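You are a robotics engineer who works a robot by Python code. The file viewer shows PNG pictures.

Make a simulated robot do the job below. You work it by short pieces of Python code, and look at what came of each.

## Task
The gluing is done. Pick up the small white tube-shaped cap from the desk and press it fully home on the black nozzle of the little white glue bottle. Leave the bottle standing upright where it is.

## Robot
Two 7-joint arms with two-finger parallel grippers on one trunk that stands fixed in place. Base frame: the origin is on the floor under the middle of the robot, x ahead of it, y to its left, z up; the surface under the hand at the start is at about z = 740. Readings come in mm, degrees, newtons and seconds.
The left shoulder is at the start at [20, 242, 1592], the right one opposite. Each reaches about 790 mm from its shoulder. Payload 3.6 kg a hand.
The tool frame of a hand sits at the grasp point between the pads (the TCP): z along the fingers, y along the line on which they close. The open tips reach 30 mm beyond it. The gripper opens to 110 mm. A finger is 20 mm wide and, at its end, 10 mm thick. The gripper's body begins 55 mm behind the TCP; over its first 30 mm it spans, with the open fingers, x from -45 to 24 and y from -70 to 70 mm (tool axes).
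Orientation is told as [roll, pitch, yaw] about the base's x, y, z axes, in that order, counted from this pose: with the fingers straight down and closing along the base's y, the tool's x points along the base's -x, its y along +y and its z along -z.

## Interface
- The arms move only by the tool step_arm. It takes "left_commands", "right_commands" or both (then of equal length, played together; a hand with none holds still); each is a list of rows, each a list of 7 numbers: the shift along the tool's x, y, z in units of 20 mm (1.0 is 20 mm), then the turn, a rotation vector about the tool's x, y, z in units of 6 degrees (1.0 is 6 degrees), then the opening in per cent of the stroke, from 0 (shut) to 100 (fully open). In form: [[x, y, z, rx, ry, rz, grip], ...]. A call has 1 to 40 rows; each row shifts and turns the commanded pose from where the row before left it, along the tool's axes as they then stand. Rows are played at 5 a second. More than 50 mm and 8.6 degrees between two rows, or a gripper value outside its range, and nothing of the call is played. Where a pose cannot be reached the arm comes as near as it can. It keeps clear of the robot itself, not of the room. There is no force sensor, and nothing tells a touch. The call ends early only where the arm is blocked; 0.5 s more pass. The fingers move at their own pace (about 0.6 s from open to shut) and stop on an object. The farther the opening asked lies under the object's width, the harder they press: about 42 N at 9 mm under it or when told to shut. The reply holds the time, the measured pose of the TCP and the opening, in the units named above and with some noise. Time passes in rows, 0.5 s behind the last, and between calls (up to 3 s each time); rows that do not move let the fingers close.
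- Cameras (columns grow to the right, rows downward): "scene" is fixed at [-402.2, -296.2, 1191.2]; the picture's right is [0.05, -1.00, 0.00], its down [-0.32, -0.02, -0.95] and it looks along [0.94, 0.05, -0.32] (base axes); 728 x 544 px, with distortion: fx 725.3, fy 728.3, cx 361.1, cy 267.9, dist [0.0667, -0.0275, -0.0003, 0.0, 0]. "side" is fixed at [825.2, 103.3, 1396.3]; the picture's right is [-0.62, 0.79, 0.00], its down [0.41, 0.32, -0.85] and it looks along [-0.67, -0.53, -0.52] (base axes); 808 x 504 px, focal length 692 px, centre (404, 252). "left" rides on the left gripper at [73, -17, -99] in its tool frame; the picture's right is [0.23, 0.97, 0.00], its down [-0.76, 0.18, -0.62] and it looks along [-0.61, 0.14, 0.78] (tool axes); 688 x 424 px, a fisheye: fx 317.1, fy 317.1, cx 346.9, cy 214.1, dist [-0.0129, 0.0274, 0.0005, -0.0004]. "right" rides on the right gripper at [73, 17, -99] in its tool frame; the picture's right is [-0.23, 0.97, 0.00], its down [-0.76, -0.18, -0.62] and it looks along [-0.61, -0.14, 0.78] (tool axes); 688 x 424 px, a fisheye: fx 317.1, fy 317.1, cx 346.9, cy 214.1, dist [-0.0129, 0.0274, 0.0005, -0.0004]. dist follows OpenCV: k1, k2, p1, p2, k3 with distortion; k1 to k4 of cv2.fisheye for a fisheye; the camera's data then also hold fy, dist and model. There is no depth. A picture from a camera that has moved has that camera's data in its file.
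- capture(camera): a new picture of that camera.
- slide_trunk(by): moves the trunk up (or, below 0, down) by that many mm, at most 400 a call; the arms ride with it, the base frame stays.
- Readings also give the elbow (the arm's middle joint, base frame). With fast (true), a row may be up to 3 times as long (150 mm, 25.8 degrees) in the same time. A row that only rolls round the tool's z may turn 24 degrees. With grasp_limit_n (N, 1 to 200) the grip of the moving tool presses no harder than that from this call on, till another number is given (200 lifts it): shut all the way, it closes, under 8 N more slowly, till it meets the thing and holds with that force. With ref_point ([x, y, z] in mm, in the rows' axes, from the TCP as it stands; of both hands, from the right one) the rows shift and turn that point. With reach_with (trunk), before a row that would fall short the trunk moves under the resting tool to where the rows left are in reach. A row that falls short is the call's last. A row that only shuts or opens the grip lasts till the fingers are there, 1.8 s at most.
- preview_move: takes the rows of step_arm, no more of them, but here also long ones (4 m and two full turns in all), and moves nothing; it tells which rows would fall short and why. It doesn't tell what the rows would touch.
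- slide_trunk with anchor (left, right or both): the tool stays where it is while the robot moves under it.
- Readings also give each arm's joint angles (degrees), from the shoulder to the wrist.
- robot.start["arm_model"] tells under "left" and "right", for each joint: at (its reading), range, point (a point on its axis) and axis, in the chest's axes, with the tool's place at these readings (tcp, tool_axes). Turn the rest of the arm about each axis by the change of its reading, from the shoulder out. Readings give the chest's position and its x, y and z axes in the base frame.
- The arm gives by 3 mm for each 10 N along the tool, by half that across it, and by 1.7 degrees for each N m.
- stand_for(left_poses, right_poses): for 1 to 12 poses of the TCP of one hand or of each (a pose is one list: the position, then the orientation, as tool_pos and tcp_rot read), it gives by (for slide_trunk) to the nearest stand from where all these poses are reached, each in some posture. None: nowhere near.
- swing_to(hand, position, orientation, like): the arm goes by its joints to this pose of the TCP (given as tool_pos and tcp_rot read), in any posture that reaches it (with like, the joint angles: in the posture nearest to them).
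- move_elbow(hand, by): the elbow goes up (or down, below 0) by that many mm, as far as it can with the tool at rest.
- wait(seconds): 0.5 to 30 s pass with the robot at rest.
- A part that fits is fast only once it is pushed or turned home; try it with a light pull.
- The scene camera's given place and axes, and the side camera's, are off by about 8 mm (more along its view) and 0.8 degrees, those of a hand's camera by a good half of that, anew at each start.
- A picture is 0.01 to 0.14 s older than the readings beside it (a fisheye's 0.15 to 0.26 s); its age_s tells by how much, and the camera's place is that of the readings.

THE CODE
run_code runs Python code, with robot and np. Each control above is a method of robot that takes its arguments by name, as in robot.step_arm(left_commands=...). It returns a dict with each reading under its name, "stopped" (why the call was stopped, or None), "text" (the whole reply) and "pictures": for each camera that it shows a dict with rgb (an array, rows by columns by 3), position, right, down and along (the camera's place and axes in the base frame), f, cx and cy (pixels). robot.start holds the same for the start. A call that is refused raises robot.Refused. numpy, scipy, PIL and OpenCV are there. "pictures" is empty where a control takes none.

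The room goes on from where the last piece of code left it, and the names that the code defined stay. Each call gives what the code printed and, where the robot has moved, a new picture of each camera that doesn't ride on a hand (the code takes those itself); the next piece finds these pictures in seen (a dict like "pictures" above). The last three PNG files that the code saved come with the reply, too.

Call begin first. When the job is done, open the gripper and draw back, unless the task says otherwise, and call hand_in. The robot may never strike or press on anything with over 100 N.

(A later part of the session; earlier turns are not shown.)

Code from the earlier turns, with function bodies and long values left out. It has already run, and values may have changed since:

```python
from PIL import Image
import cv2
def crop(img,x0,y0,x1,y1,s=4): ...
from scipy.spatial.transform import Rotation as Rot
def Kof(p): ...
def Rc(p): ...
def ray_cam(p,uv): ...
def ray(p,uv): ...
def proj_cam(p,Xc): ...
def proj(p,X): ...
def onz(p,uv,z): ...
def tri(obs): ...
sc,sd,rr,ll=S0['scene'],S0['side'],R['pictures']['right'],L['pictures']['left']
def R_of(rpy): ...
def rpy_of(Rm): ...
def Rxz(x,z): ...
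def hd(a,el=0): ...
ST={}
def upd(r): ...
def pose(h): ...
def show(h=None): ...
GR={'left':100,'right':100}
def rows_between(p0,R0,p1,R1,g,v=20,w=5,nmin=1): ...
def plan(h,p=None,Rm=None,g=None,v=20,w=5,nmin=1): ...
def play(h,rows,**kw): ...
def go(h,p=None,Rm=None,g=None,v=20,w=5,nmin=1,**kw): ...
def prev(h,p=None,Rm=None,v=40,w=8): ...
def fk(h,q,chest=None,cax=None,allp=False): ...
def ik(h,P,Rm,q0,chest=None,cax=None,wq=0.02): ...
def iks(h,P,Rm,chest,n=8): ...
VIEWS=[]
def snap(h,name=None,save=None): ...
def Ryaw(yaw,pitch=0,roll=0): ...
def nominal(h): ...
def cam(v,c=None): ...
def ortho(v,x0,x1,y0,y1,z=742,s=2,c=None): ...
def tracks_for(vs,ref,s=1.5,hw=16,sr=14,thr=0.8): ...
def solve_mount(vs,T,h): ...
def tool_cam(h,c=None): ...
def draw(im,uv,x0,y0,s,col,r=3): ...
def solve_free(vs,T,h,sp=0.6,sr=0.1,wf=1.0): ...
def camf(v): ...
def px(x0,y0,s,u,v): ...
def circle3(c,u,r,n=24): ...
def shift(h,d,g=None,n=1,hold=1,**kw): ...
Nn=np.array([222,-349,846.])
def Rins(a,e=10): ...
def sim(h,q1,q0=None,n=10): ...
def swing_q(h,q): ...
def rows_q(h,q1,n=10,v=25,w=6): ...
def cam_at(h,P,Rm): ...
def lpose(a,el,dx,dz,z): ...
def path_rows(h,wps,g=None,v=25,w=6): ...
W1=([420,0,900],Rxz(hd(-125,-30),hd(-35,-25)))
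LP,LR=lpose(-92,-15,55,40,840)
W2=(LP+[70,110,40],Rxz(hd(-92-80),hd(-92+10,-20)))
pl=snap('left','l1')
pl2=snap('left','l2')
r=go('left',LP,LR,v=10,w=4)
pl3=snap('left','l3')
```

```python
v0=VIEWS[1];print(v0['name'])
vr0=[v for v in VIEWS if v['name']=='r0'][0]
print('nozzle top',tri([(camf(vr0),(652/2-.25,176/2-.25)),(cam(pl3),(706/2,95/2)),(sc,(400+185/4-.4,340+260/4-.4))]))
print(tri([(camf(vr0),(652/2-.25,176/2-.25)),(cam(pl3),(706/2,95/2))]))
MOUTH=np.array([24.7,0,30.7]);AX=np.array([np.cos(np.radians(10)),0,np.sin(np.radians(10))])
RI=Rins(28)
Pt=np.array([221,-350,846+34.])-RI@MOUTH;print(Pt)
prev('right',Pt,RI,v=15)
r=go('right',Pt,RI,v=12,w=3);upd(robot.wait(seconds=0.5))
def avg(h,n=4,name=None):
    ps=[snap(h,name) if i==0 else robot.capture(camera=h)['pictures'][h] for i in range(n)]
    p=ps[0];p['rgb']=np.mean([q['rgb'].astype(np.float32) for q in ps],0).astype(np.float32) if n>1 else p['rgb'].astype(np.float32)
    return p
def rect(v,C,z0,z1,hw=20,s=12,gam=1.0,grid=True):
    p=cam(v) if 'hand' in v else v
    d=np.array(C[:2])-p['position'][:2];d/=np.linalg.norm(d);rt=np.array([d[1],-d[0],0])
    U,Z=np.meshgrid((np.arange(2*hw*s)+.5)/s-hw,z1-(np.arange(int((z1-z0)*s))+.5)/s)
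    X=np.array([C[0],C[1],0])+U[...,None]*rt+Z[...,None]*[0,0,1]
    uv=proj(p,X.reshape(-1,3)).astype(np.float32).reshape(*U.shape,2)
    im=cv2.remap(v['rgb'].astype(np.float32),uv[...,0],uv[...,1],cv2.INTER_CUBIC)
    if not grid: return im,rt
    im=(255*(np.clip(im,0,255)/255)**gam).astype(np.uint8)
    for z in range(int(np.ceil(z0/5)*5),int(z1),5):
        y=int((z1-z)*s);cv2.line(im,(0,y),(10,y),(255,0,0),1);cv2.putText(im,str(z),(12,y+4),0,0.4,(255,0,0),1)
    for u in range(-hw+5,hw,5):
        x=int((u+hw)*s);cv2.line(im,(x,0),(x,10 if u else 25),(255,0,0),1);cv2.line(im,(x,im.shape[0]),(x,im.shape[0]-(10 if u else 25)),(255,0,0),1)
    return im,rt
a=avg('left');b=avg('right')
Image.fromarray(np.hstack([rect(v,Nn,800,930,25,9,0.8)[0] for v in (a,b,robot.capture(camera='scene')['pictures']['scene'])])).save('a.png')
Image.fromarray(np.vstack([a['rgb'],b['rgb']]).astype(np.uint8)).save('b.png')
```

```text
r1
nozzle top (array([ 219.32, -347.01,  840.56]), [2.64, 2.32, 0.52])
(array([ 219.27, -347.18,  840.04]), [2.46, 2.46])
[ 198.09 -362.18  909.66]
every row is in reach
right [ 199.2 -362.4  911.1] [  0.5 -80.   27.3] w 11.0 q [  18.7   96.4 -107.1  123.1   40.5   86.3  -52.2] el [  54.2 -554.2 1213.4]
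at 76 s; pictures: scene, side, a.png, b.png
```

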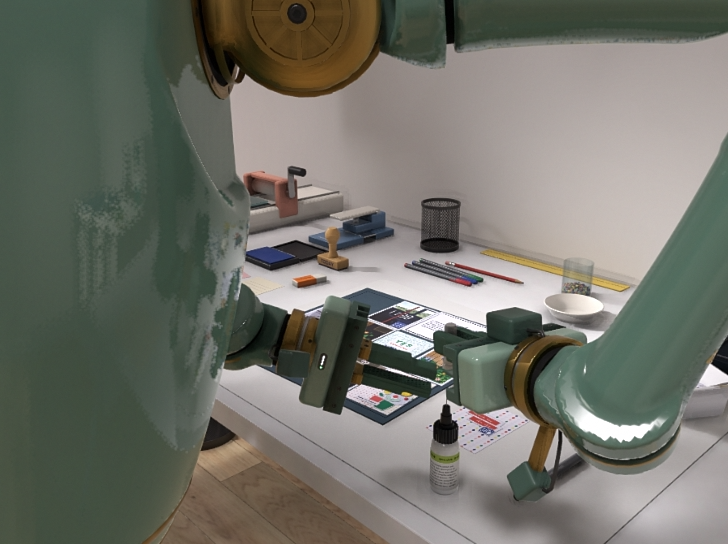

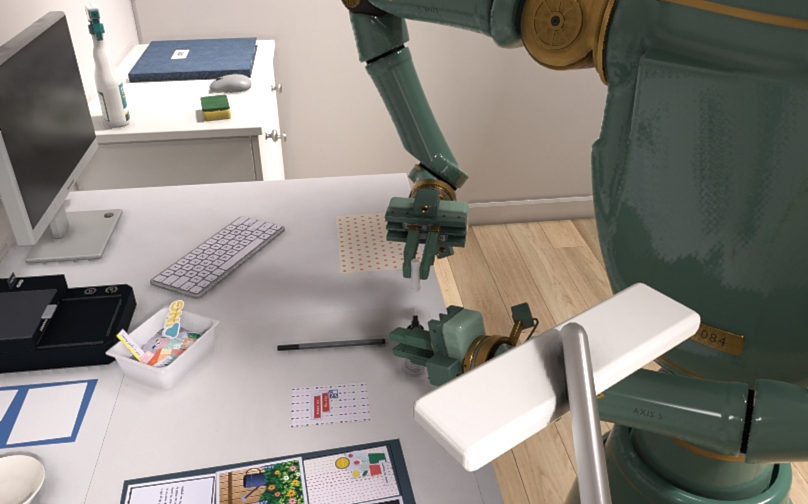

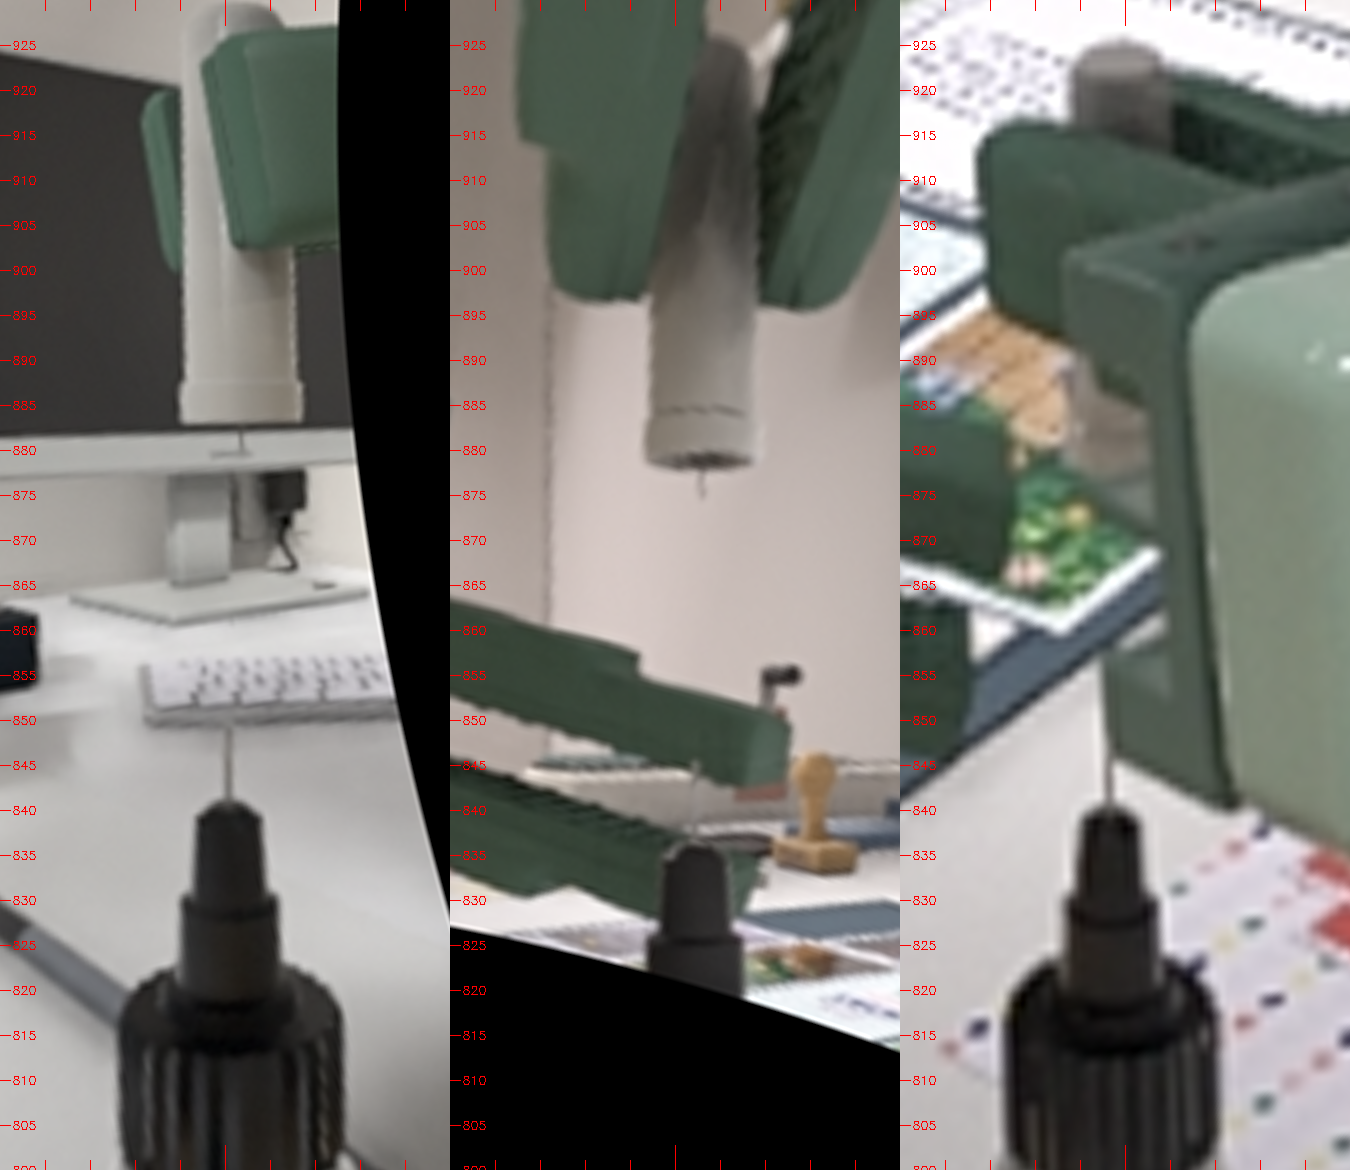

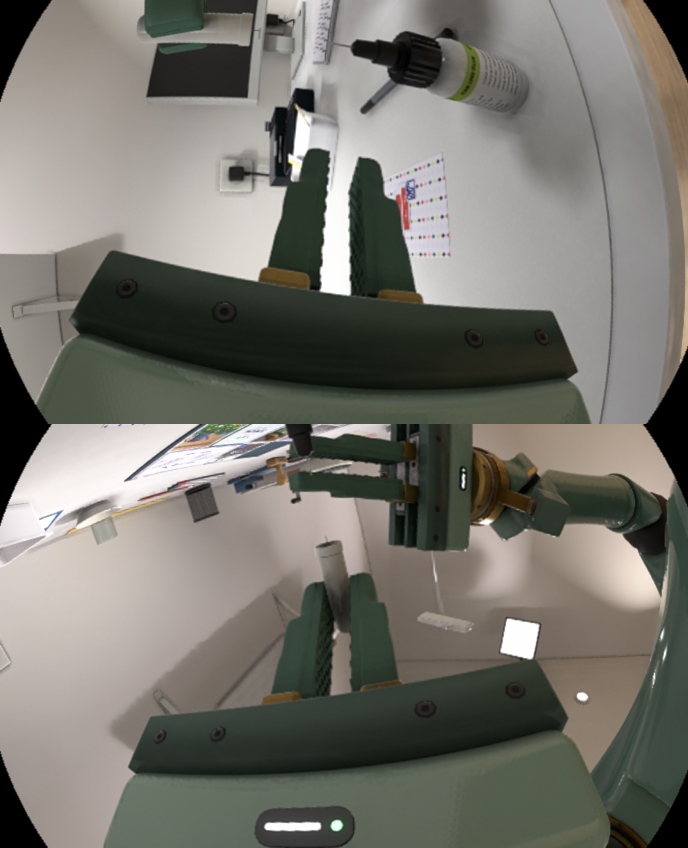

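```python
from scipy.ndimage import gaussian_filter1d as gf
def prof(v,C,z0,z1,hw=18,s=20):
    im,rt=rect(v,C,z0,z1,hw,s,grid=False);g=im.mean(2).mean(0);u=(np.arange(len(g))+.5)/s-hw
    return u,g,rt
def edge(u,g,u0,w=1.3):
    d=np.abs(np.gradient(gf(g,2)));m=np.abs(u-u0)<w;i=np.argmax(d*m)
    k=(np.abs(u-u[i])<0.6);ww=np.maximum(d[k]-0.5*d[i],0);return float((u[k]*ww).sum()/ww.sum())
def edges(v,C,z0,z1,c0,r0,w=1.3):
    u,g,rt=prof(v,C,z0,z1);l=edge(u,g,c0-r0,w);r=edge(u,g,c0+r0,w);return (l+r)/2,r-l
def line(v,C,z0,z1,c0,w=1.2):
    u,g,rt=prof(v,C,z0,z1);d=np.abs(gf(g,2)-gf(g,16));m=np.abs(u-c0)<w;i=np.argmax(d*m)
    k=(np.abs(u-u[i])<0.5);ww=np.maximum(d[k]-0.4*d[i],0);return float((u[k]*ww).sum()/ww.sum()),float(d[i])
print('LEFT')
for z0,z1,c0,r0 in [(884,887,1.8,6.7),(889,893,1.7,6.3),(893,897,1.6,6.2),(897,900,1.5,6.2),(926.5,927.5,.8,5.6),(832,835,.4,3.9),(835,838,.4,3.7),(823.5,828,.5,5.3),(806,810,.7,12.3),(812,816,.7,12.3),(783,790,.8,15),(770,778,.8,15),(755,765,.8,15)]:
    print(z0,z1,np.round(edges(a,Nn,z0,z1,c0,r0),2))
print('pin',line(a,Nn,880.3,882,1.8),'needle',line(a,Nn,842,845,.4),line(a,Nn,845,848.5,.4))
u,g,rt=prof(a,Nn,921,925);print('left edge',[round(edge(*prof(a,Nn,z,z+3)[:2],-4.8),2) for z in (889,893,897,921,924)],rt)
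print('RIGHT')
for z0,z1,c0,r0 in [(880,883,3,6.3),(886,889,3,5.8),(889,892,3,5.8),(892,896,3,5.8),(827.5,831,2.3,3.9),(831,834,2.3,3.7),(823,825.5,2.3,5.3)]:
    print(z0,z1,np.round(edges(b,Nn,z0,z1,c0,r0),2))
print('pin',line(b,Nn,875.3,877.3,3),'needle',line(b,Nn,839,842,2.3),prof(b,Nn,880,881)[2])
Image.fromarray(np.hstack([rect(a,Nn,735,935,20,6,0.8)[0],rect(pl2,Nn,735,935,20,6,0.8)[0]])).save('a.png')
```

```text
LEFT
884 887 [ 1.83 13.62]
889 893 [ 1.74 12.43]
893 897 [ 1.68 12.43]
897 900 [ 1.62 12.35]
926.5 927.5 [ 1.45 10.22]
832 835 [0.5  7.95]
835 838 [0.48 7.59]
823.5 828 [ 0.6  11.07]
806 810 [ 0.74 25.09]
812 816 [ 0.63 25.14]
783 790 [ 0.86 29.76]
770 778 [ 1.09 30.01]
755 765 [ 1.29 30.11]
pin (1.8142839862326638, 28.64453125) needle (0.38690759779437467, 34.90789031982422) (0.3939698706947453, 22.7872314453125)
left edge [-4.48, -4.52, -4.56, -4.8, -4.04] [-0.99 -0.11  0.  ]
RIGHT
880 883 [ 2.71 12.25]
886 889 [ 2.83 11.34]
889 892 [ 2.89 11.39]
892 896 [ 3.02 11.69]
827.5 831 [2.19 7.46]
831 834 [2.25 6.87]
823 825.5 [ 2.19 10.88]
pin (2.934914422310182, 18.059616088867188) needle (2.5835228247723387, 2.7772750854492188) [ 0.35 -0.94  0.  ]
at 76 s; pictures: a.png
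```

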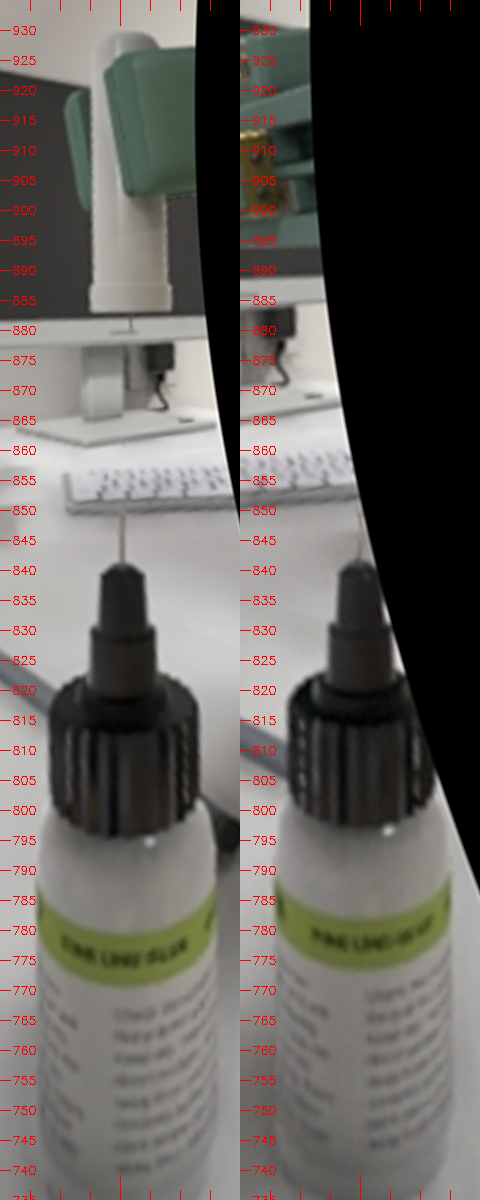

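```python
rtL=prof(a,Nn,880,881)[2];rtR=prof(b,Nn,880,881)[2]
def corr(eL,eR):
    d=np.linalg.solve(np.array([rtL[:2],rtR[:2]]),-np.array([eL,eR]));return np.r_[d,0]
d=corr(1.8,0.6);print(d)
P,Rm=pose('right')
# small pitch change about the pin: top of the cap leans toward tool +z
Rn=Rot.from_rotvec(-np.radians(0.5)*np.cross([0,0,1],hd(28))).as_matrix()@Rm
Pn=P+Rm@MOUTH+d+[0,0,-22]-Rn@MOUTH
r=play('right',rows_between(P,Rm,Pn,Rn,0,4,3)+[[0,0,0,0,0,0,0]]*3);show('right')
def look(z0=812,z1=880,n=4,s=16,hw=16,name='a.png',gam=0.8):
    global a,b
    a=avg('left',n);b=avg('right',n)
    Image.fromarray(np.hstack([rect(a,Nn,z0+4,z1+4,hw,s,gam)[0],rect(b,Nn,z0,z1,hw,s,gam)[0]])).save(name)
look(812,890,s=15,hw=18)
```

```text
[1.67 1.27 0.  ]
right [ 200.9 -361.7  888. ] [ -0.9 -80.6  28.7] w 11.0 q [  18.5   91.7 -107.1  118.7   40.8   87.8  -53.4] el [  61.8 -552.4 1188.6]
at 78 s; pictures: scene, side, a.png
```

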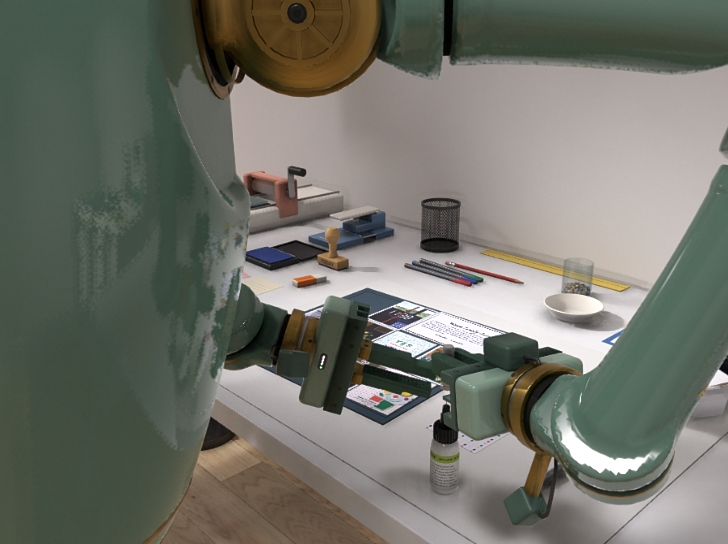

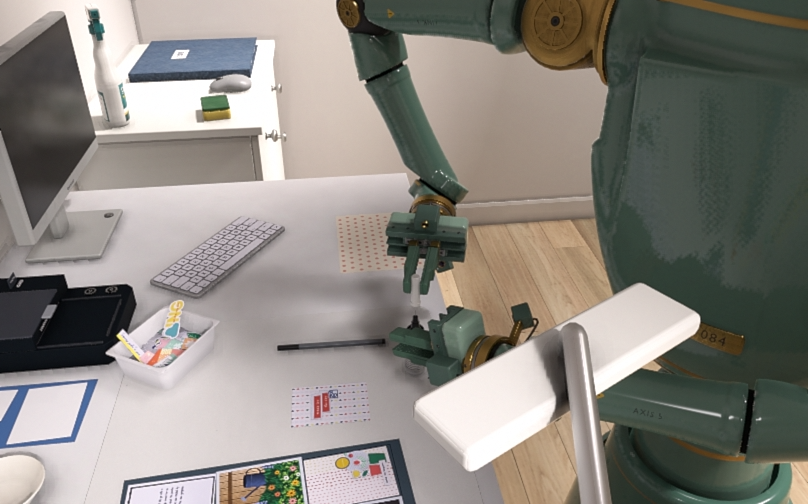

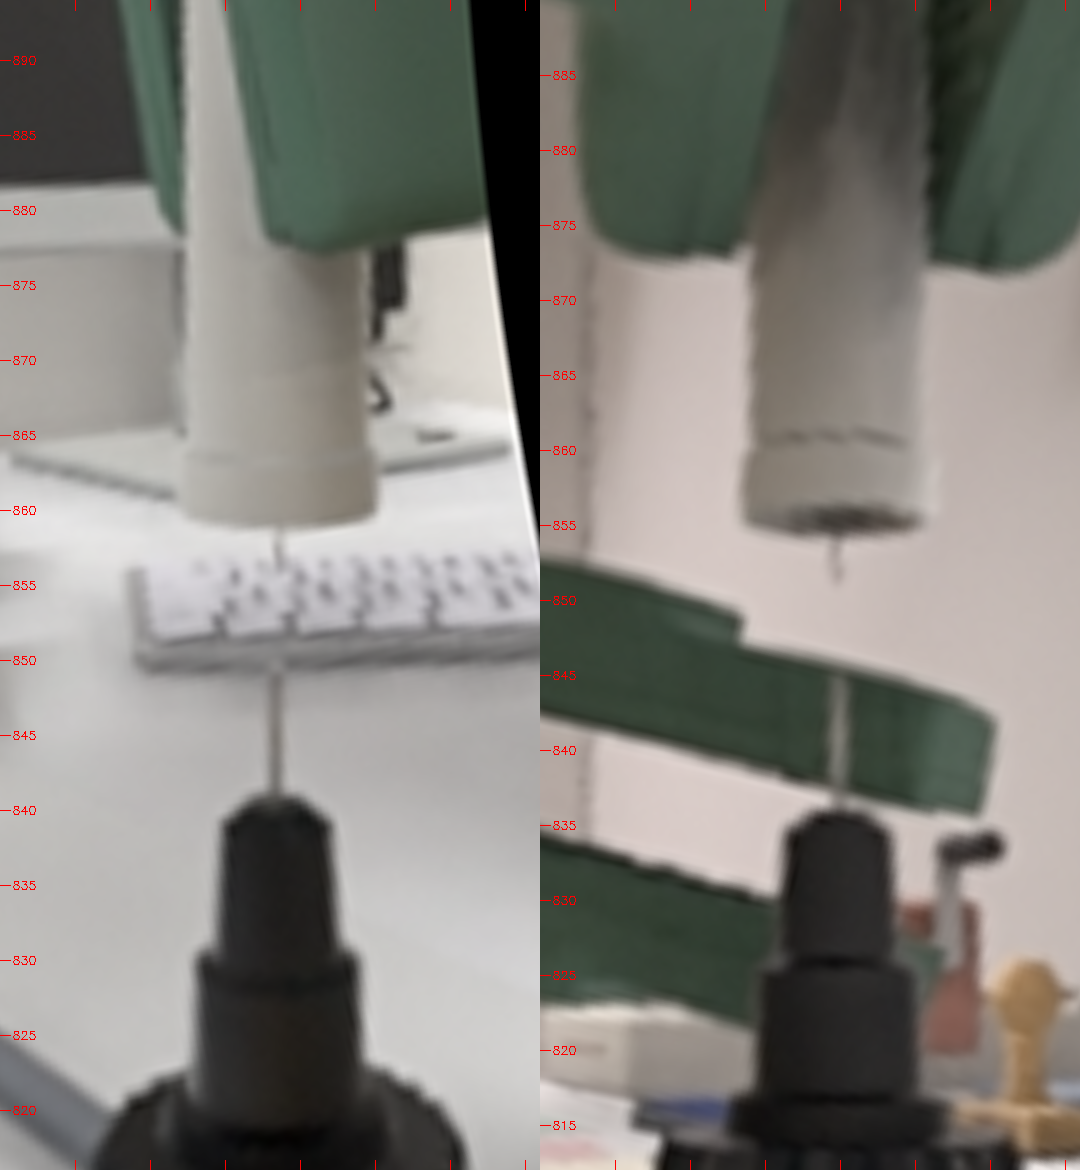

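```python
def meas(zpL,zpR,cL=0.5,cR=0.0):
    pL=line(a,Nn,zpL[0],zpL[1],cL);nL=line(a,Nn,842,848.5,cL)
    pR=line(b,Nn,zpR[0],zpR[1],cR);nR=line(b,Nn,838.5,844,cR)
    eL=pL[0]-(nL[0]-0.0105*(np.mean(zpL)-845));eR=pR[0]-(nR[0]+0.005*(np.mean(zpR)-841))
    print('L pin',np.round(pL,2),'needle',np.round(nL,2),'R pin',np.round(pR,2),'needle',np.round(nR,2),'-> err',round(eL,2),round(eR,2))
    return eL,eR
eL,eR=meas((856.7,858.5),(851.6,853.8))
print('cap L',edges(a,Nn,860.5,862.5,.6,6.5),'R',edges(b,Nn,856.5,859,0,6.3),edges(b,Nn,862,870,0,5.8),'cone R',edges(b,Nn,831,834,0,3.6))
shift('right',corr(eL,eR)+[0,0,-4],n=3,hold=3);show('right')
look(825,870,s=24,hw=12)
```

```text
L pin [ 0.59 28.45] needle [ 0.38 29.31] R pin [0.65 7.62] needle [ 0.73 10.94] -> err 0.34 -0.14
cap L (0.40097397489181574, 13.595883595007646) R (1.370827937209532, 12.181486916800711) (1.514430160793928, 11.422607791925195) cone R (1.6055702336749236, 7.229191896516148)
right [ 199.2 -363.2  883.9] [ -0.8 -80.6  28.6] w 11.0 q [  18.4   90.9 -107.1  117.9   40.9   88.1  -53.6] el [  62.3 -555.  1182.8]
at 79 s; pictures: scene, side, a.png
```

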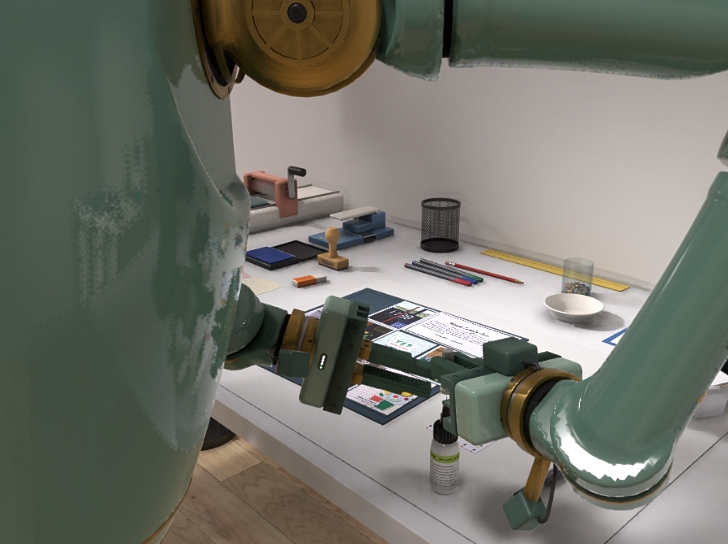

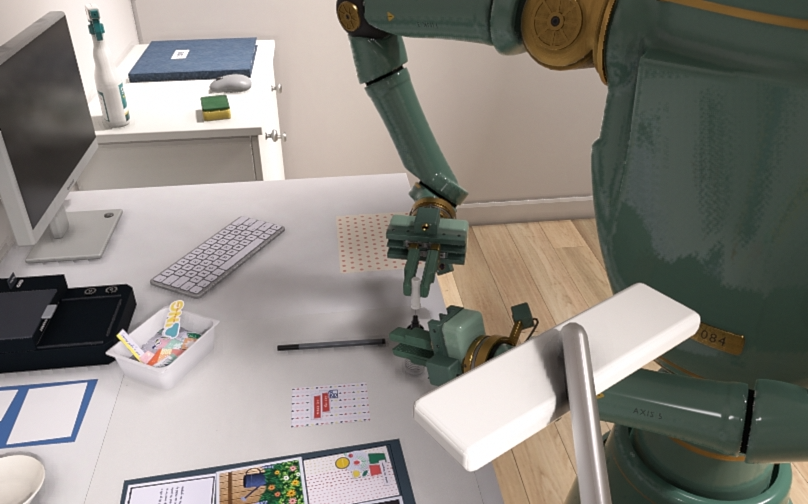

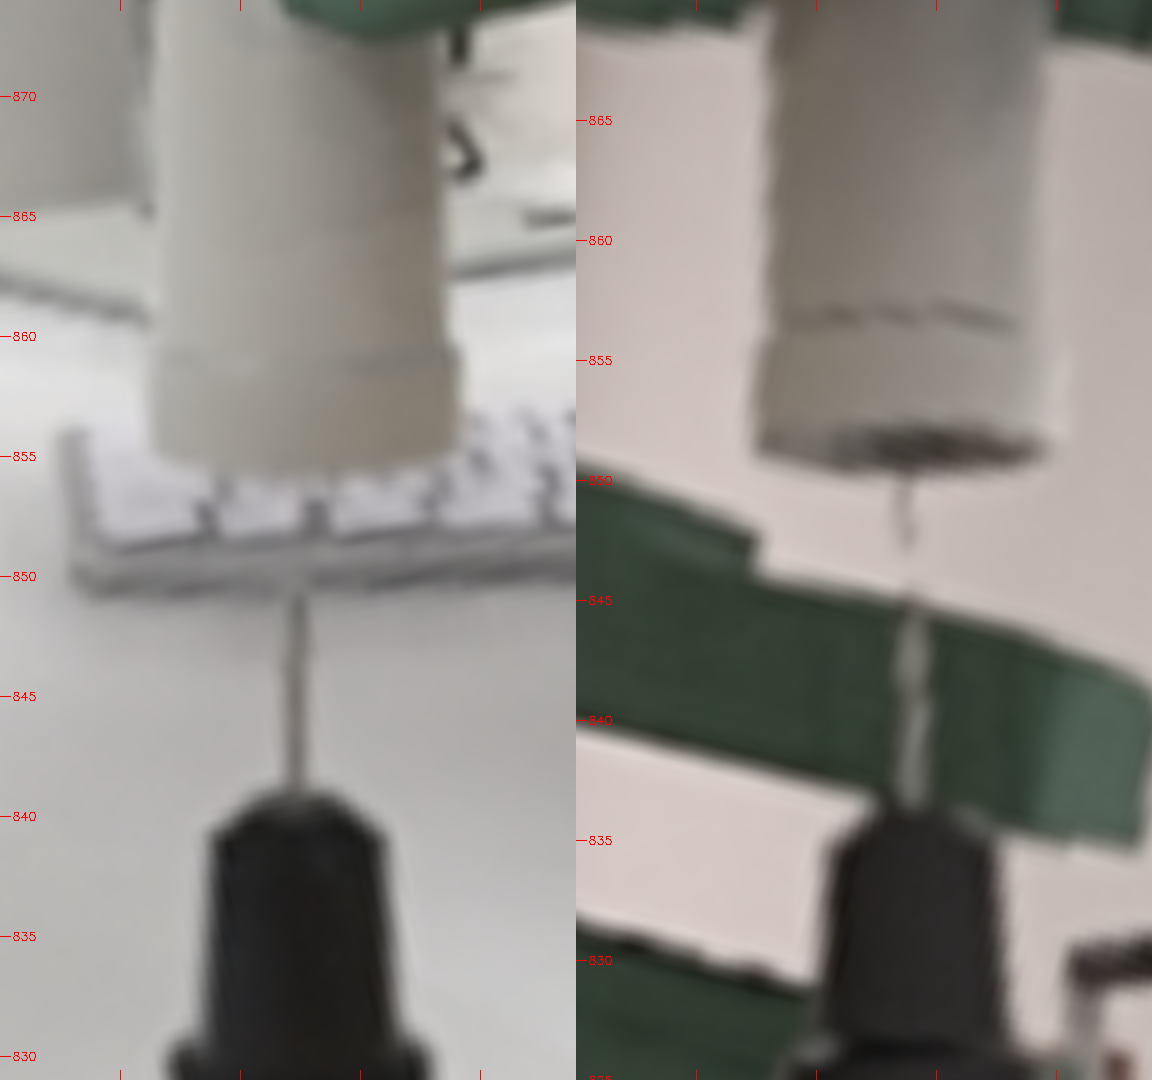

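```python
shift('left',[0,0,13],g=65,n=3,hold=4);show()
look(825,870,s=24,hw=12,n=6)
```

```text
left [ 277.8 -312.4  853.5] [-74.7   0.1  -1.9] w 71.0 q [ 37.8 -11.8 -83.1  69.6  79.6 -18.6  46.8] el [222.8 148.7 953.1]
right [ 199.2 -363.3  883.9] [ -0.9 -80.6  28.7] w 11.0 q [  18.4   90.9 -107.1  117.9   40.9   88.1  -53.6] el [  62.3 -555.  1182.8]
chest [45.5, -0.2, 1209.6] [-322.0, 441.0] t 80.3
at 80 s; pictures: scene, side, a.png
```

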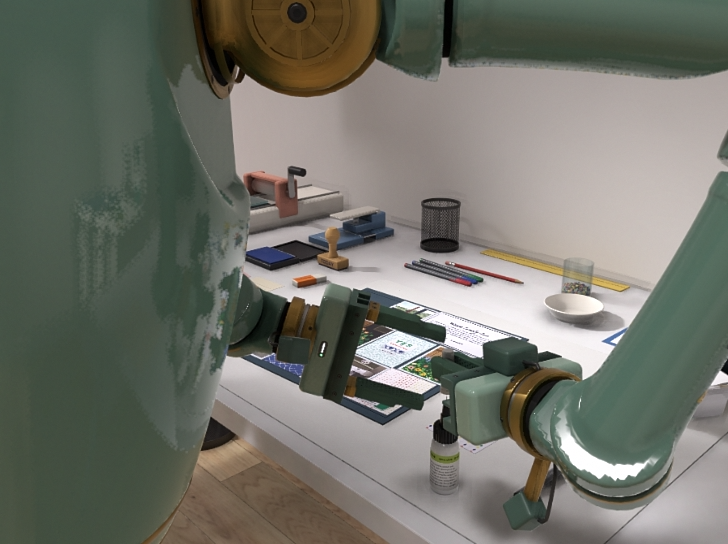

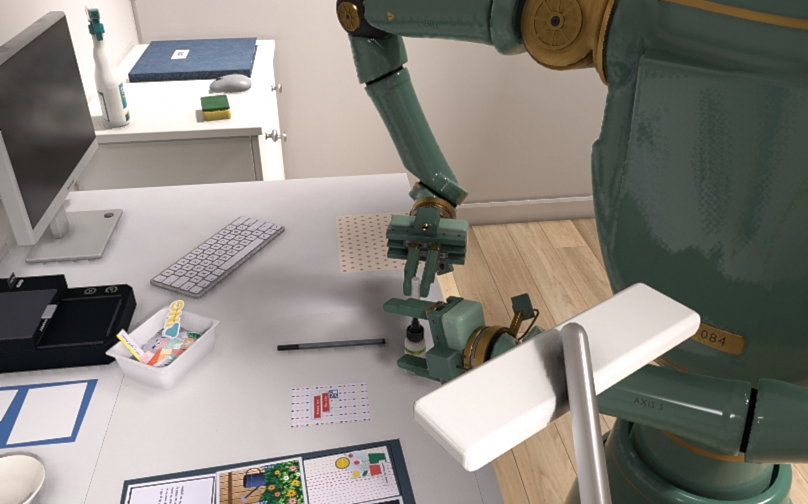

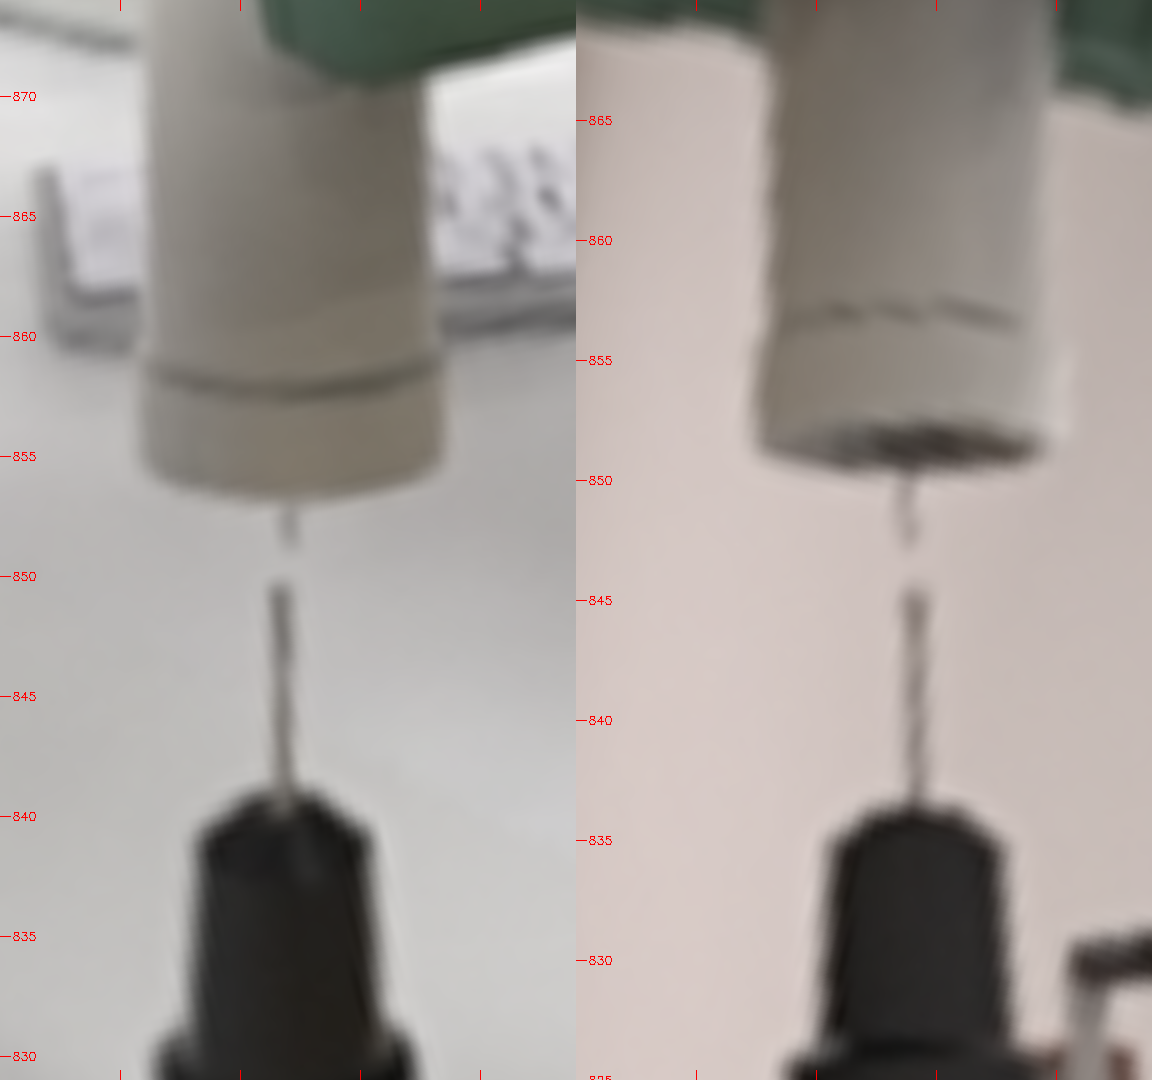

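```python
AREF={k:v for k,v in a.items() if k!='rgb'};BREF={k:v for k,v in b.items() if k!='rgb'}
A0=dict(a);B0=dict(b)
def grab(n=4):
    global a,b
    a=dict(AREF,rgb=avg('left',n)['rgb']);b=dict(BREF,rgb=avg('right',n)['rgb'])
def dline(v,z0,z1,c0,w=1.6):
    u,g,rt=prof(v,Nn,z0,z1);d=gf(g,20)-gf(g,2);m=np.abs(u-c0)<w;i=np.argmax(d*m)
    k=(np.abs(u-u[i])<0.6);ww=np.maximum(d[k]-0.3*d[i],0);return float((u[k]*ww).sum()/ww.sum()),float(d[i])
def meas2(dz=0):
    nL=dline(a,843,848.5,0);pL=dline(a,851.4+dz,852.6+dz,0);cL=edges(a,Nn,855+dz,857.5+dz,0.2,6.3)
    pR=dline(b,847.4,849.8,1.8);nR=dline(b,838-dz,844-dz,1.9);cR=edges(b,Nn,831.5-dz,834-dz,nR[0],3.6)
    eL=0.5*(pL[0]+cL[0])-(nL[0]-0.08);eR=pR[0]-0.5*(nR[0]+cR[0])
    print('L needle %.2f pin %.2f cap %.2f | R pin %.2f needle %.2f cone %.2f | err %.2f %.2f'%(nL[0],pL[0],cL[0],pR[0],nR[0],cR[0],eL,eR))
    return eL,eR
def pic(z0=825,z1=870,s=24,hw=12,name='a.png',gam=0.8):
    Image.fromarray(np.hstack([rect(a,Nn,z0+4,z1+4,hw,s,gam)[0],rect(b,Nn,z0,z1,hw,s,gam)[0]])).save(name)
eL,eR=meas2()
for it in range(4):
    if max(abs(eL),abs(eR))<0.07: break
    d=corr(eL,eR)*0.9;print('move',d);shift('right',d,hold=3);grab();eL,eR=meas2()
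show('right');pic()
```

```text
L needle -0.23 pin 0.06 cap 0.17 | R pin 1.77 needle 2.16 cone 2.16 | err 0.43 -0.38
move [ 0.41 -0.21  0.  ]
L needle -0.34 pin -1.36 cap -1.25 | R pin 1.78 needle 1.45 cone 1.43 | err -0.89 0.34
move [-0.81  0.02  0.  ]
L needle -0.33 pin -0.49 cap -0.38 | R pin 1.78 needle 1.50 cone 1.46 | err -0.02 0.30
move [-0.05  0.27  0.  ]
L needle -0.35 pin 0.31 cap 0.36 | R pin 1.78 needle 2.48 cone 2.50 | err 0.76 -0.71
move [ 0.74 -0.4   0.  ]
L needle -0.36 pin -1.01 cap -0.98 | R pin 1.78 needle 1.86 cone 1.83 | err -0.56 -0.07
right [ 200.3 -362.5  883.4] [ -0.9 -80.5  28.7] w 11.0 q [  18.4   91.  -106.9  118.    41.    87.9  -53.4] el [  59.2 -553.6 1182.7]
at 84 s; pictures: scene, side, a.png
```

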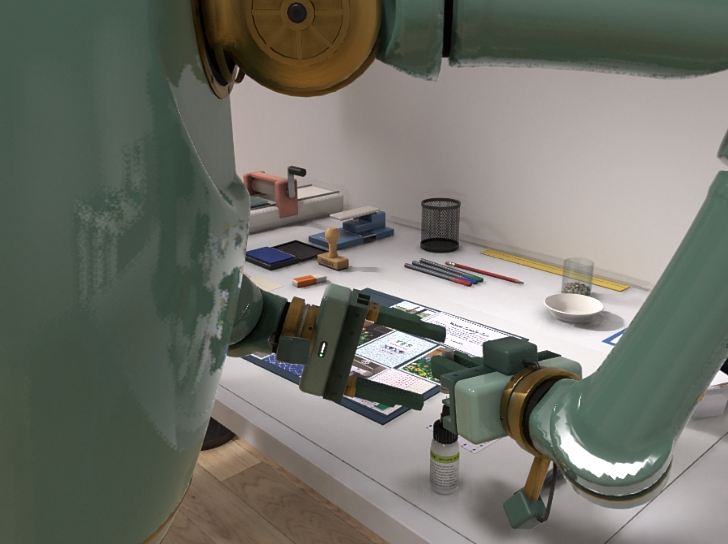

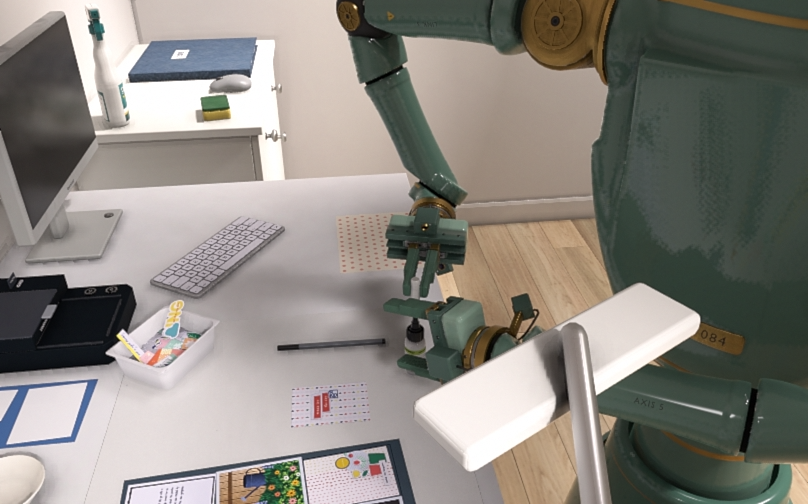

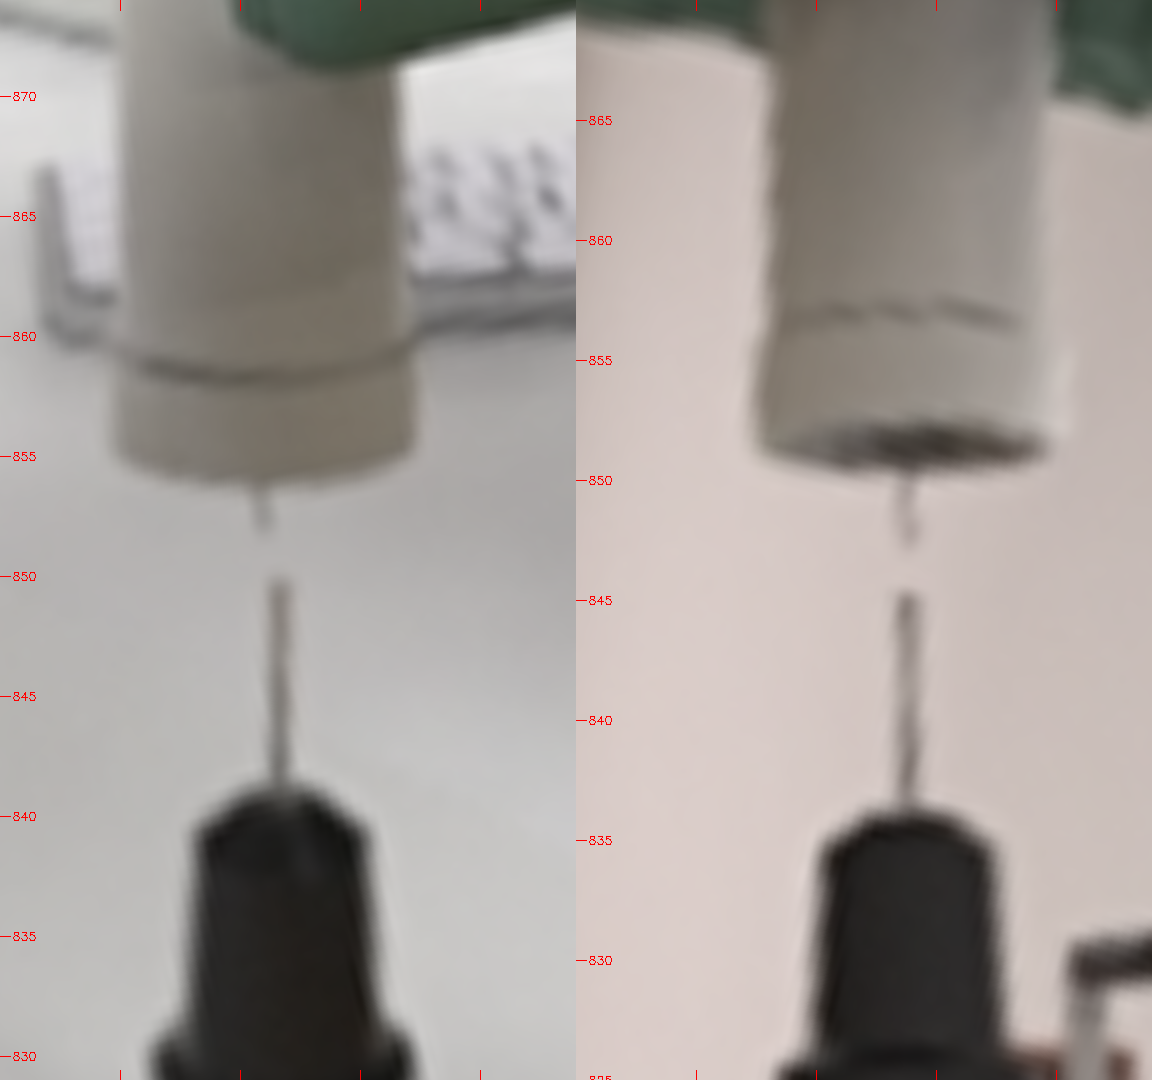

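```python
shift('right',corr(-0.33,0.22),hold=3);grab(2);E=[meas2()];print(ST['right_tool_pos'])
for k in range(2):
    play('right',[[0,0,0,0,0,0,0]]*2);grab(2);print('zero',end=' ');E.append(meas2());print(ST['right_tool_pos'])
upd(robot.wait(seconds=1));grab(2);print('wait',end=' ');meas2()
for k in range(4):
    shift('right',[0,0,0.02*(-1)**k],hold=1);grab(2);print('tiny',end=' ');E.append(meas2());print(ST['right_tool_pos'])
print(np.mean(E,0),np.std(E,0))
```

```text
L needle -0.33 pin -0.04 cap -0.07 | R pin 1.78 needle 1.81 cone 1.78 | err 0.36 -0.02
[200.1, -362.5, 882.9]
zero L needle -0.34 pin -0.20 cap -0.15 | R pin 1.78 needle 1.84 cone 1.82 | err 0.25 -0.05
[200.2, -362.4, 882.9]
zero L needle -0.34 pin -0.17 cap -0.13 | R pin 1.77 needle 1.82 cone 1.79 | err 0.27 -0.03
[200.2, -362.5, 882.9]
wait L needle -0.33 pin -0.20 cap -0.15 | R pin 1.77 needle 1.82 cone 1.79 | err 0.24 -0.03
tiny L needle -0.34 pin -0.18 cap -0.13 | R pin 1.77 needle 1.82 cone 1.79 | err 0.26 -0.03
[200.2, -362.5, 882.9]
tiny L needle -0.34 pin -0.13 cap -0.13 | R pin 1.78 needle 1.83 cone 1.79 | err 0.28 -0.03
[200.2, -362.5, 882.9]
tiny L needle -0.34 pin -0.14 cap -0.11 | R pin 1.78 needle 1.82 cone 1.79 | err 0.30 -0.03
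[200.2, -362.5, 882.9]
tiny L needle -0.35 pin -0.12 cap -0.10 | R pin 1.78 needle 1.82 cone 1.78 | err 0.32 -0.02
[200.2, -362.5, 882.9]
[ 0.29 -0.03] [0.04 0.01]
at 89 s; pictures: scene, side
```

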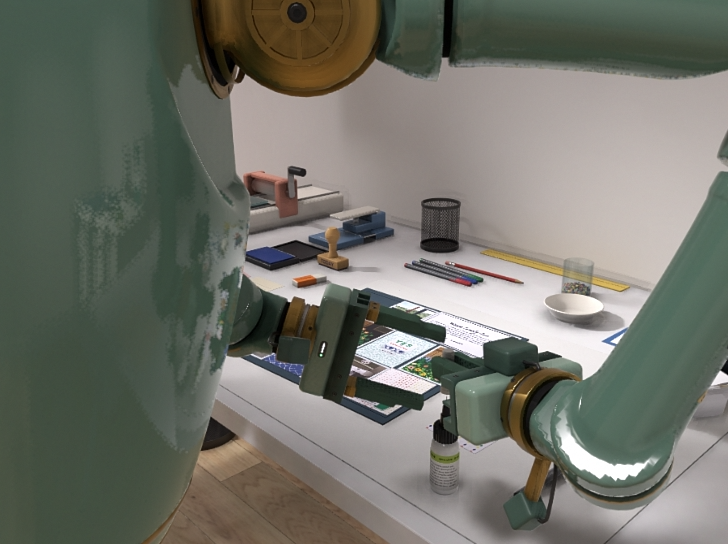

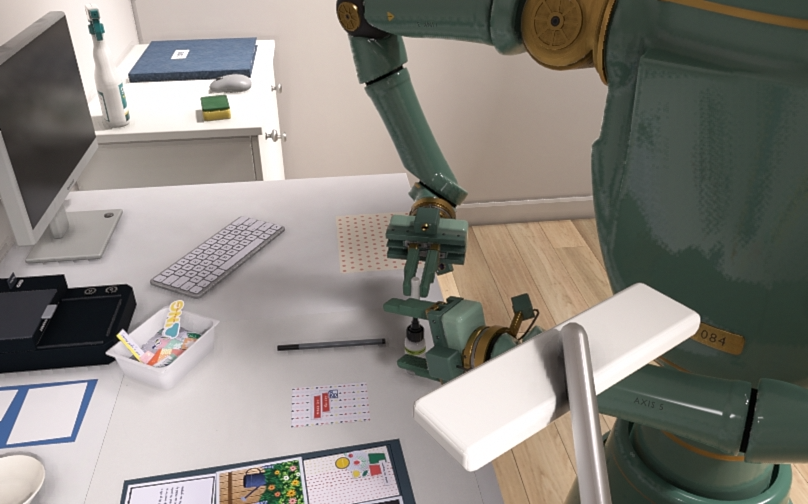

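```python
def capz():
    # height of the cap's front lower edge in the left view
    im,_=rect(a,Nn,815,870,8,10,grid=False);g=im[:,[*range(45,65),*range(95,115)]].mean((1,2));z=870-(np.arange(len(g))+.5)/10
    return z,np.gradient(gf(g,2))
def capz_near(z0,w=1.5):
    z,d=capz();i=np.argmax(np.abs(d)*(np.abs(z-z0)<w));return z[i]
z00=capz_near(853.5);print(z00)
shift('right',[0,0,3],hold=2);cum=3
for st in (0,0.5,0.5,0.5,0.25,0.25,0.1,0.1,0.1):
    if st: shift('right',[0,0,-st],hold=1);cum-=st
    grab(2);zc=capz_near(z00+cum);print('cum %.2f dz %.2f'%(cum,zc-z00),end=' ');meas2(zc-853.5);print('    ',ST['right_tool_pos'],ST['right_joint angles'])
```

```text
853.45
cum 3.00 dz 3.50 L needle -0.37 pin -0.59 cap -0.51 | R pin 1.77 needle 2.21 cone 2.21 | err -0.10 -0.43
     [200.2, -361.5, 886.5] [18.3, 91.6, -106.9, 118.6, 40.9, 87.8, -53.5]
cum 2.50 dz 3.70 L needle -0.35 pin -0.62 cap -0.54 | R pin 1.78 needle 2.19 cone 2.20 | err -0.14 -0.42
     [200.4, -361.7, 886.0] [18.3, 91.5, -106.8, 118.5, 40.9, 87.8, -53.4]
cum 2.00 dz 3.40 L needle -0.34 pin -0.91 cap -0.81 | R pin 1.78 needle 1.84 cone 1.85 | err -0.44 -0.06
     [200.5, -361.7, 886.0] [18.4, 91.5, -106.8, 118.5, 40.9, 87.8, -53.4]
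cum 1.50 dz 2.30 L needle -0.36 pin -0.95 cap -0.87 | R pin 1.78 needle 1.69 cone 1.70 | err -0.47 0.08
     [201.2, -362.3, 884.7] [18.4, 91.2, -106.8, 118.2, 41.0, 87.8, -53.3]
cum 1.25 dz 2.00 L needle -0.35 pin -1.16 cap -1.04 | R pin 1.77 needle 1.55 cone 1.54 | err -0.67 0.22
     [201.1, -362.3, 884.8] [18.4, 91.2, -106.8, 118.2, 41.0, 87.8, -53.3]
cum 1.00 dz 2.00 L needle -0.35 pin -1.14 cap -0.99 | R pin 1.77 needle 1.53 cone 1.48 | err -0.64 0.27
     [201.1, -362.4, 884.8] [18.4, 91.2, -106.8, 118.2, 41.0, 87.8, -53.3]
cum 0.90 dz 2.00 L needle -0.36 pin -1.14 cap -1.00 | R pin 1.77 needle 1.53 cone 1.48 | err -0.63 0.27
     [201.1, -362.4, 884.8] [18.4, 91.2, -106.8, 118.2, 41.0, 87.8, -53.3]
cum 0.80 dz 1.30 L needle -0.35 pin -0.29 cap -0.31 | R pin 1.77 needle 2.46 cone 2.47 | err 0.12 -0.69
     [201.6, -361.1, 885.0] [18.3, 91.1, -106.8, 118.1, 41.0, 87.9, -53.4]
cum 0.70 dz 1.20 L needle -0.35 pin -1.03 cap -0.90 | R pin 1.77 needle 1.80 cone 1.75 | err -0.54 0.00
     [201.7, -361.2, 885.1] [18.3, 91.1, -106.8, 118.1, 41.0, 87.9, -53.4]
at 94 s; pictures: scene, side
```

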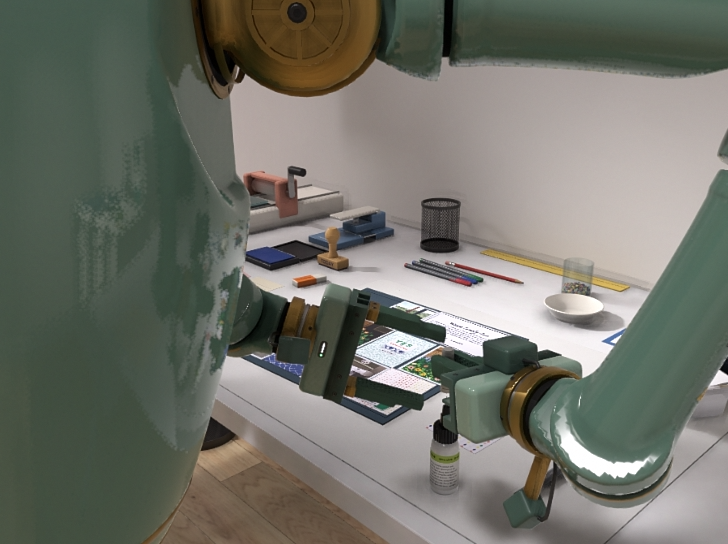

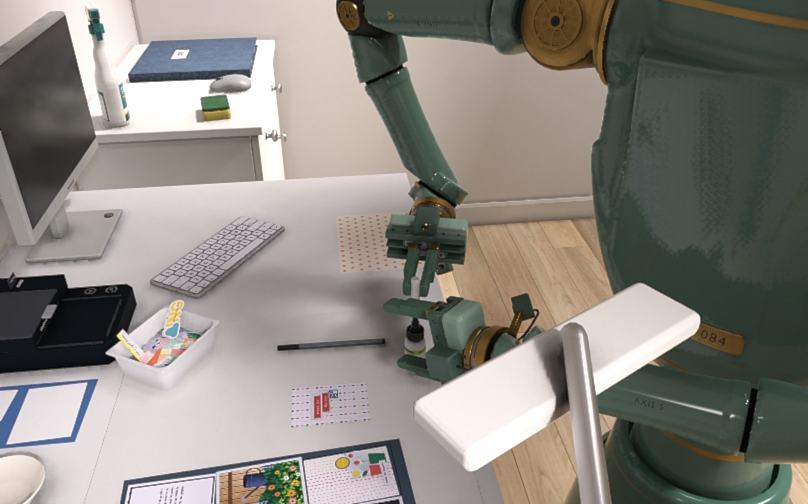

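```python
shift('right',corr(-0.3,0.0),hold=3);grab(3);zc=capz_near(z00+1,2);eL,eR=meas2(zc-853.5)
for it in range(6):
    if np.hypot(eL,eR)<0.22: break
    shift('right',corr(eL,eR)*0.45,hold=3);grab(3);zc=capz_near(zc,1.5);print('dz %.2f'%(zc-z00),end=' ');eL,eR=meas2(zc-853.5)
def bottleL():
    return np.array([edges(a,Nn,806,812,0,12.4)[0],edges(a,Nn,765,778,0.3,15)[0]])
BL0=bottleL();print(BL0)
def meas3(zc):
    dz=zc-853.5
    cL=edges(a,Nn,zc+1.8,zc+4,-0.2,6.3);bl=bottleL()
    nL=edges(a,Nn,825,828.5,-0.1,5.4) if zc>831 else (np.nan,0)
    nR=edges(b,Nn,818-dz,823.5-dz,1.8,5.4) if zc>829 else (np.nan,0)
    print('capz %.2f capL %.2f seatL %.2f bottle shift'%(zc,cL[0],nL[0]),bl-BL0,'seatR %.2f (w %.1f)'%nR,'err %.2f %.2f'%(cL[0]-nL[0]+0.0105*(zc+3-827),1.77-nR[0]),ST['right_tool_pos'],ST['right_grip_width'])
    return cL[0]-nL[0]+0.0105*(zc+3-827),1.77-nR[0]
meas3(zc)
ims=[]
for k in range(3):
    shift('right',[0,0,-1.5],n=3,hold=2);grab(3);zc=capz_near(zc-1.5,1.5);e=meas3(zc)
    ims.append(np.vstack([rect(a,Nn,832,862,10,20,.8)[0],rect(b,Nn,830,860,10,20,.8)[0]]))
Image.fromarray(np.hstack(ims)).save('a.png')
```

```text
L needle -0.35 pin -0.97 cap -0.87 | R pin 1.77 needle 1.74 cone 1.72 | err -0.49 0.04
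dz 0.80 L needle -0.35 pin -0.13 cap -0.05 | R pin 1.77 needle 1.72 cone 1.70 | err 0.33 0.07
dz 0.80 L needle -0.33 pin -0.15 cap -0.07 | R pin 1.77 needle 1.71 cone 1.69 | err 0.31 0.07
dz 0.80 L needle -0.34 pin -0.15 cap -0.07 | R pin 1.77 needle 1.69 cone 1.69 | err 0.31 0.09
dz 0.80 L needle -0.33 pin -0.15 cap -0.05 | R pin 1.77 needle 1.71 cone 1.69 | err 0.32 0.07
dz 0.80 L needle -0.33 pin -0.15 cap -0.06 | R pin 1.77 needle 1.71 cone 1.69 | err 0.31 0.07
dz 1.10 L needle -0.35 pin -1.16 cap -1.11 | R pin 1.77 needle 1.65 cone 1.61 | err -0.71 0.14
[-0.    0.45]
capz 854.55 capL -1.12 seatL -0.14 bottle shift [0. 0.] seatR 1.51 (w 10.9) err -0.65 0.26 [200.9, -362.2, 884.1] 11.0
capz 852.65 capL -1.25 seatL -0.14 bottle shift [ 0.01 -0.  ] seatR 2.16 (w 10.9) err -0.81 -0.39 [201.7, -362.4, 882.2] 11.0
capz 851.15 capL -0.46 seatL -0.14 bottle shift [ 0.01 -0.01] seatR 1.87 (w 10.8) err -0.03 -0.10 [200.8, -361.7, 880.7] 11.0
capz 849.05 capL -0.99 seatL -0.13 bottle shift [0.02 0.  ] seatR 2.09 (w 11.0) err -0.60 -0.32 [201.7, -360.9, 878.0] 11.0
at 103 s; pictures: scene, side, a.png
```

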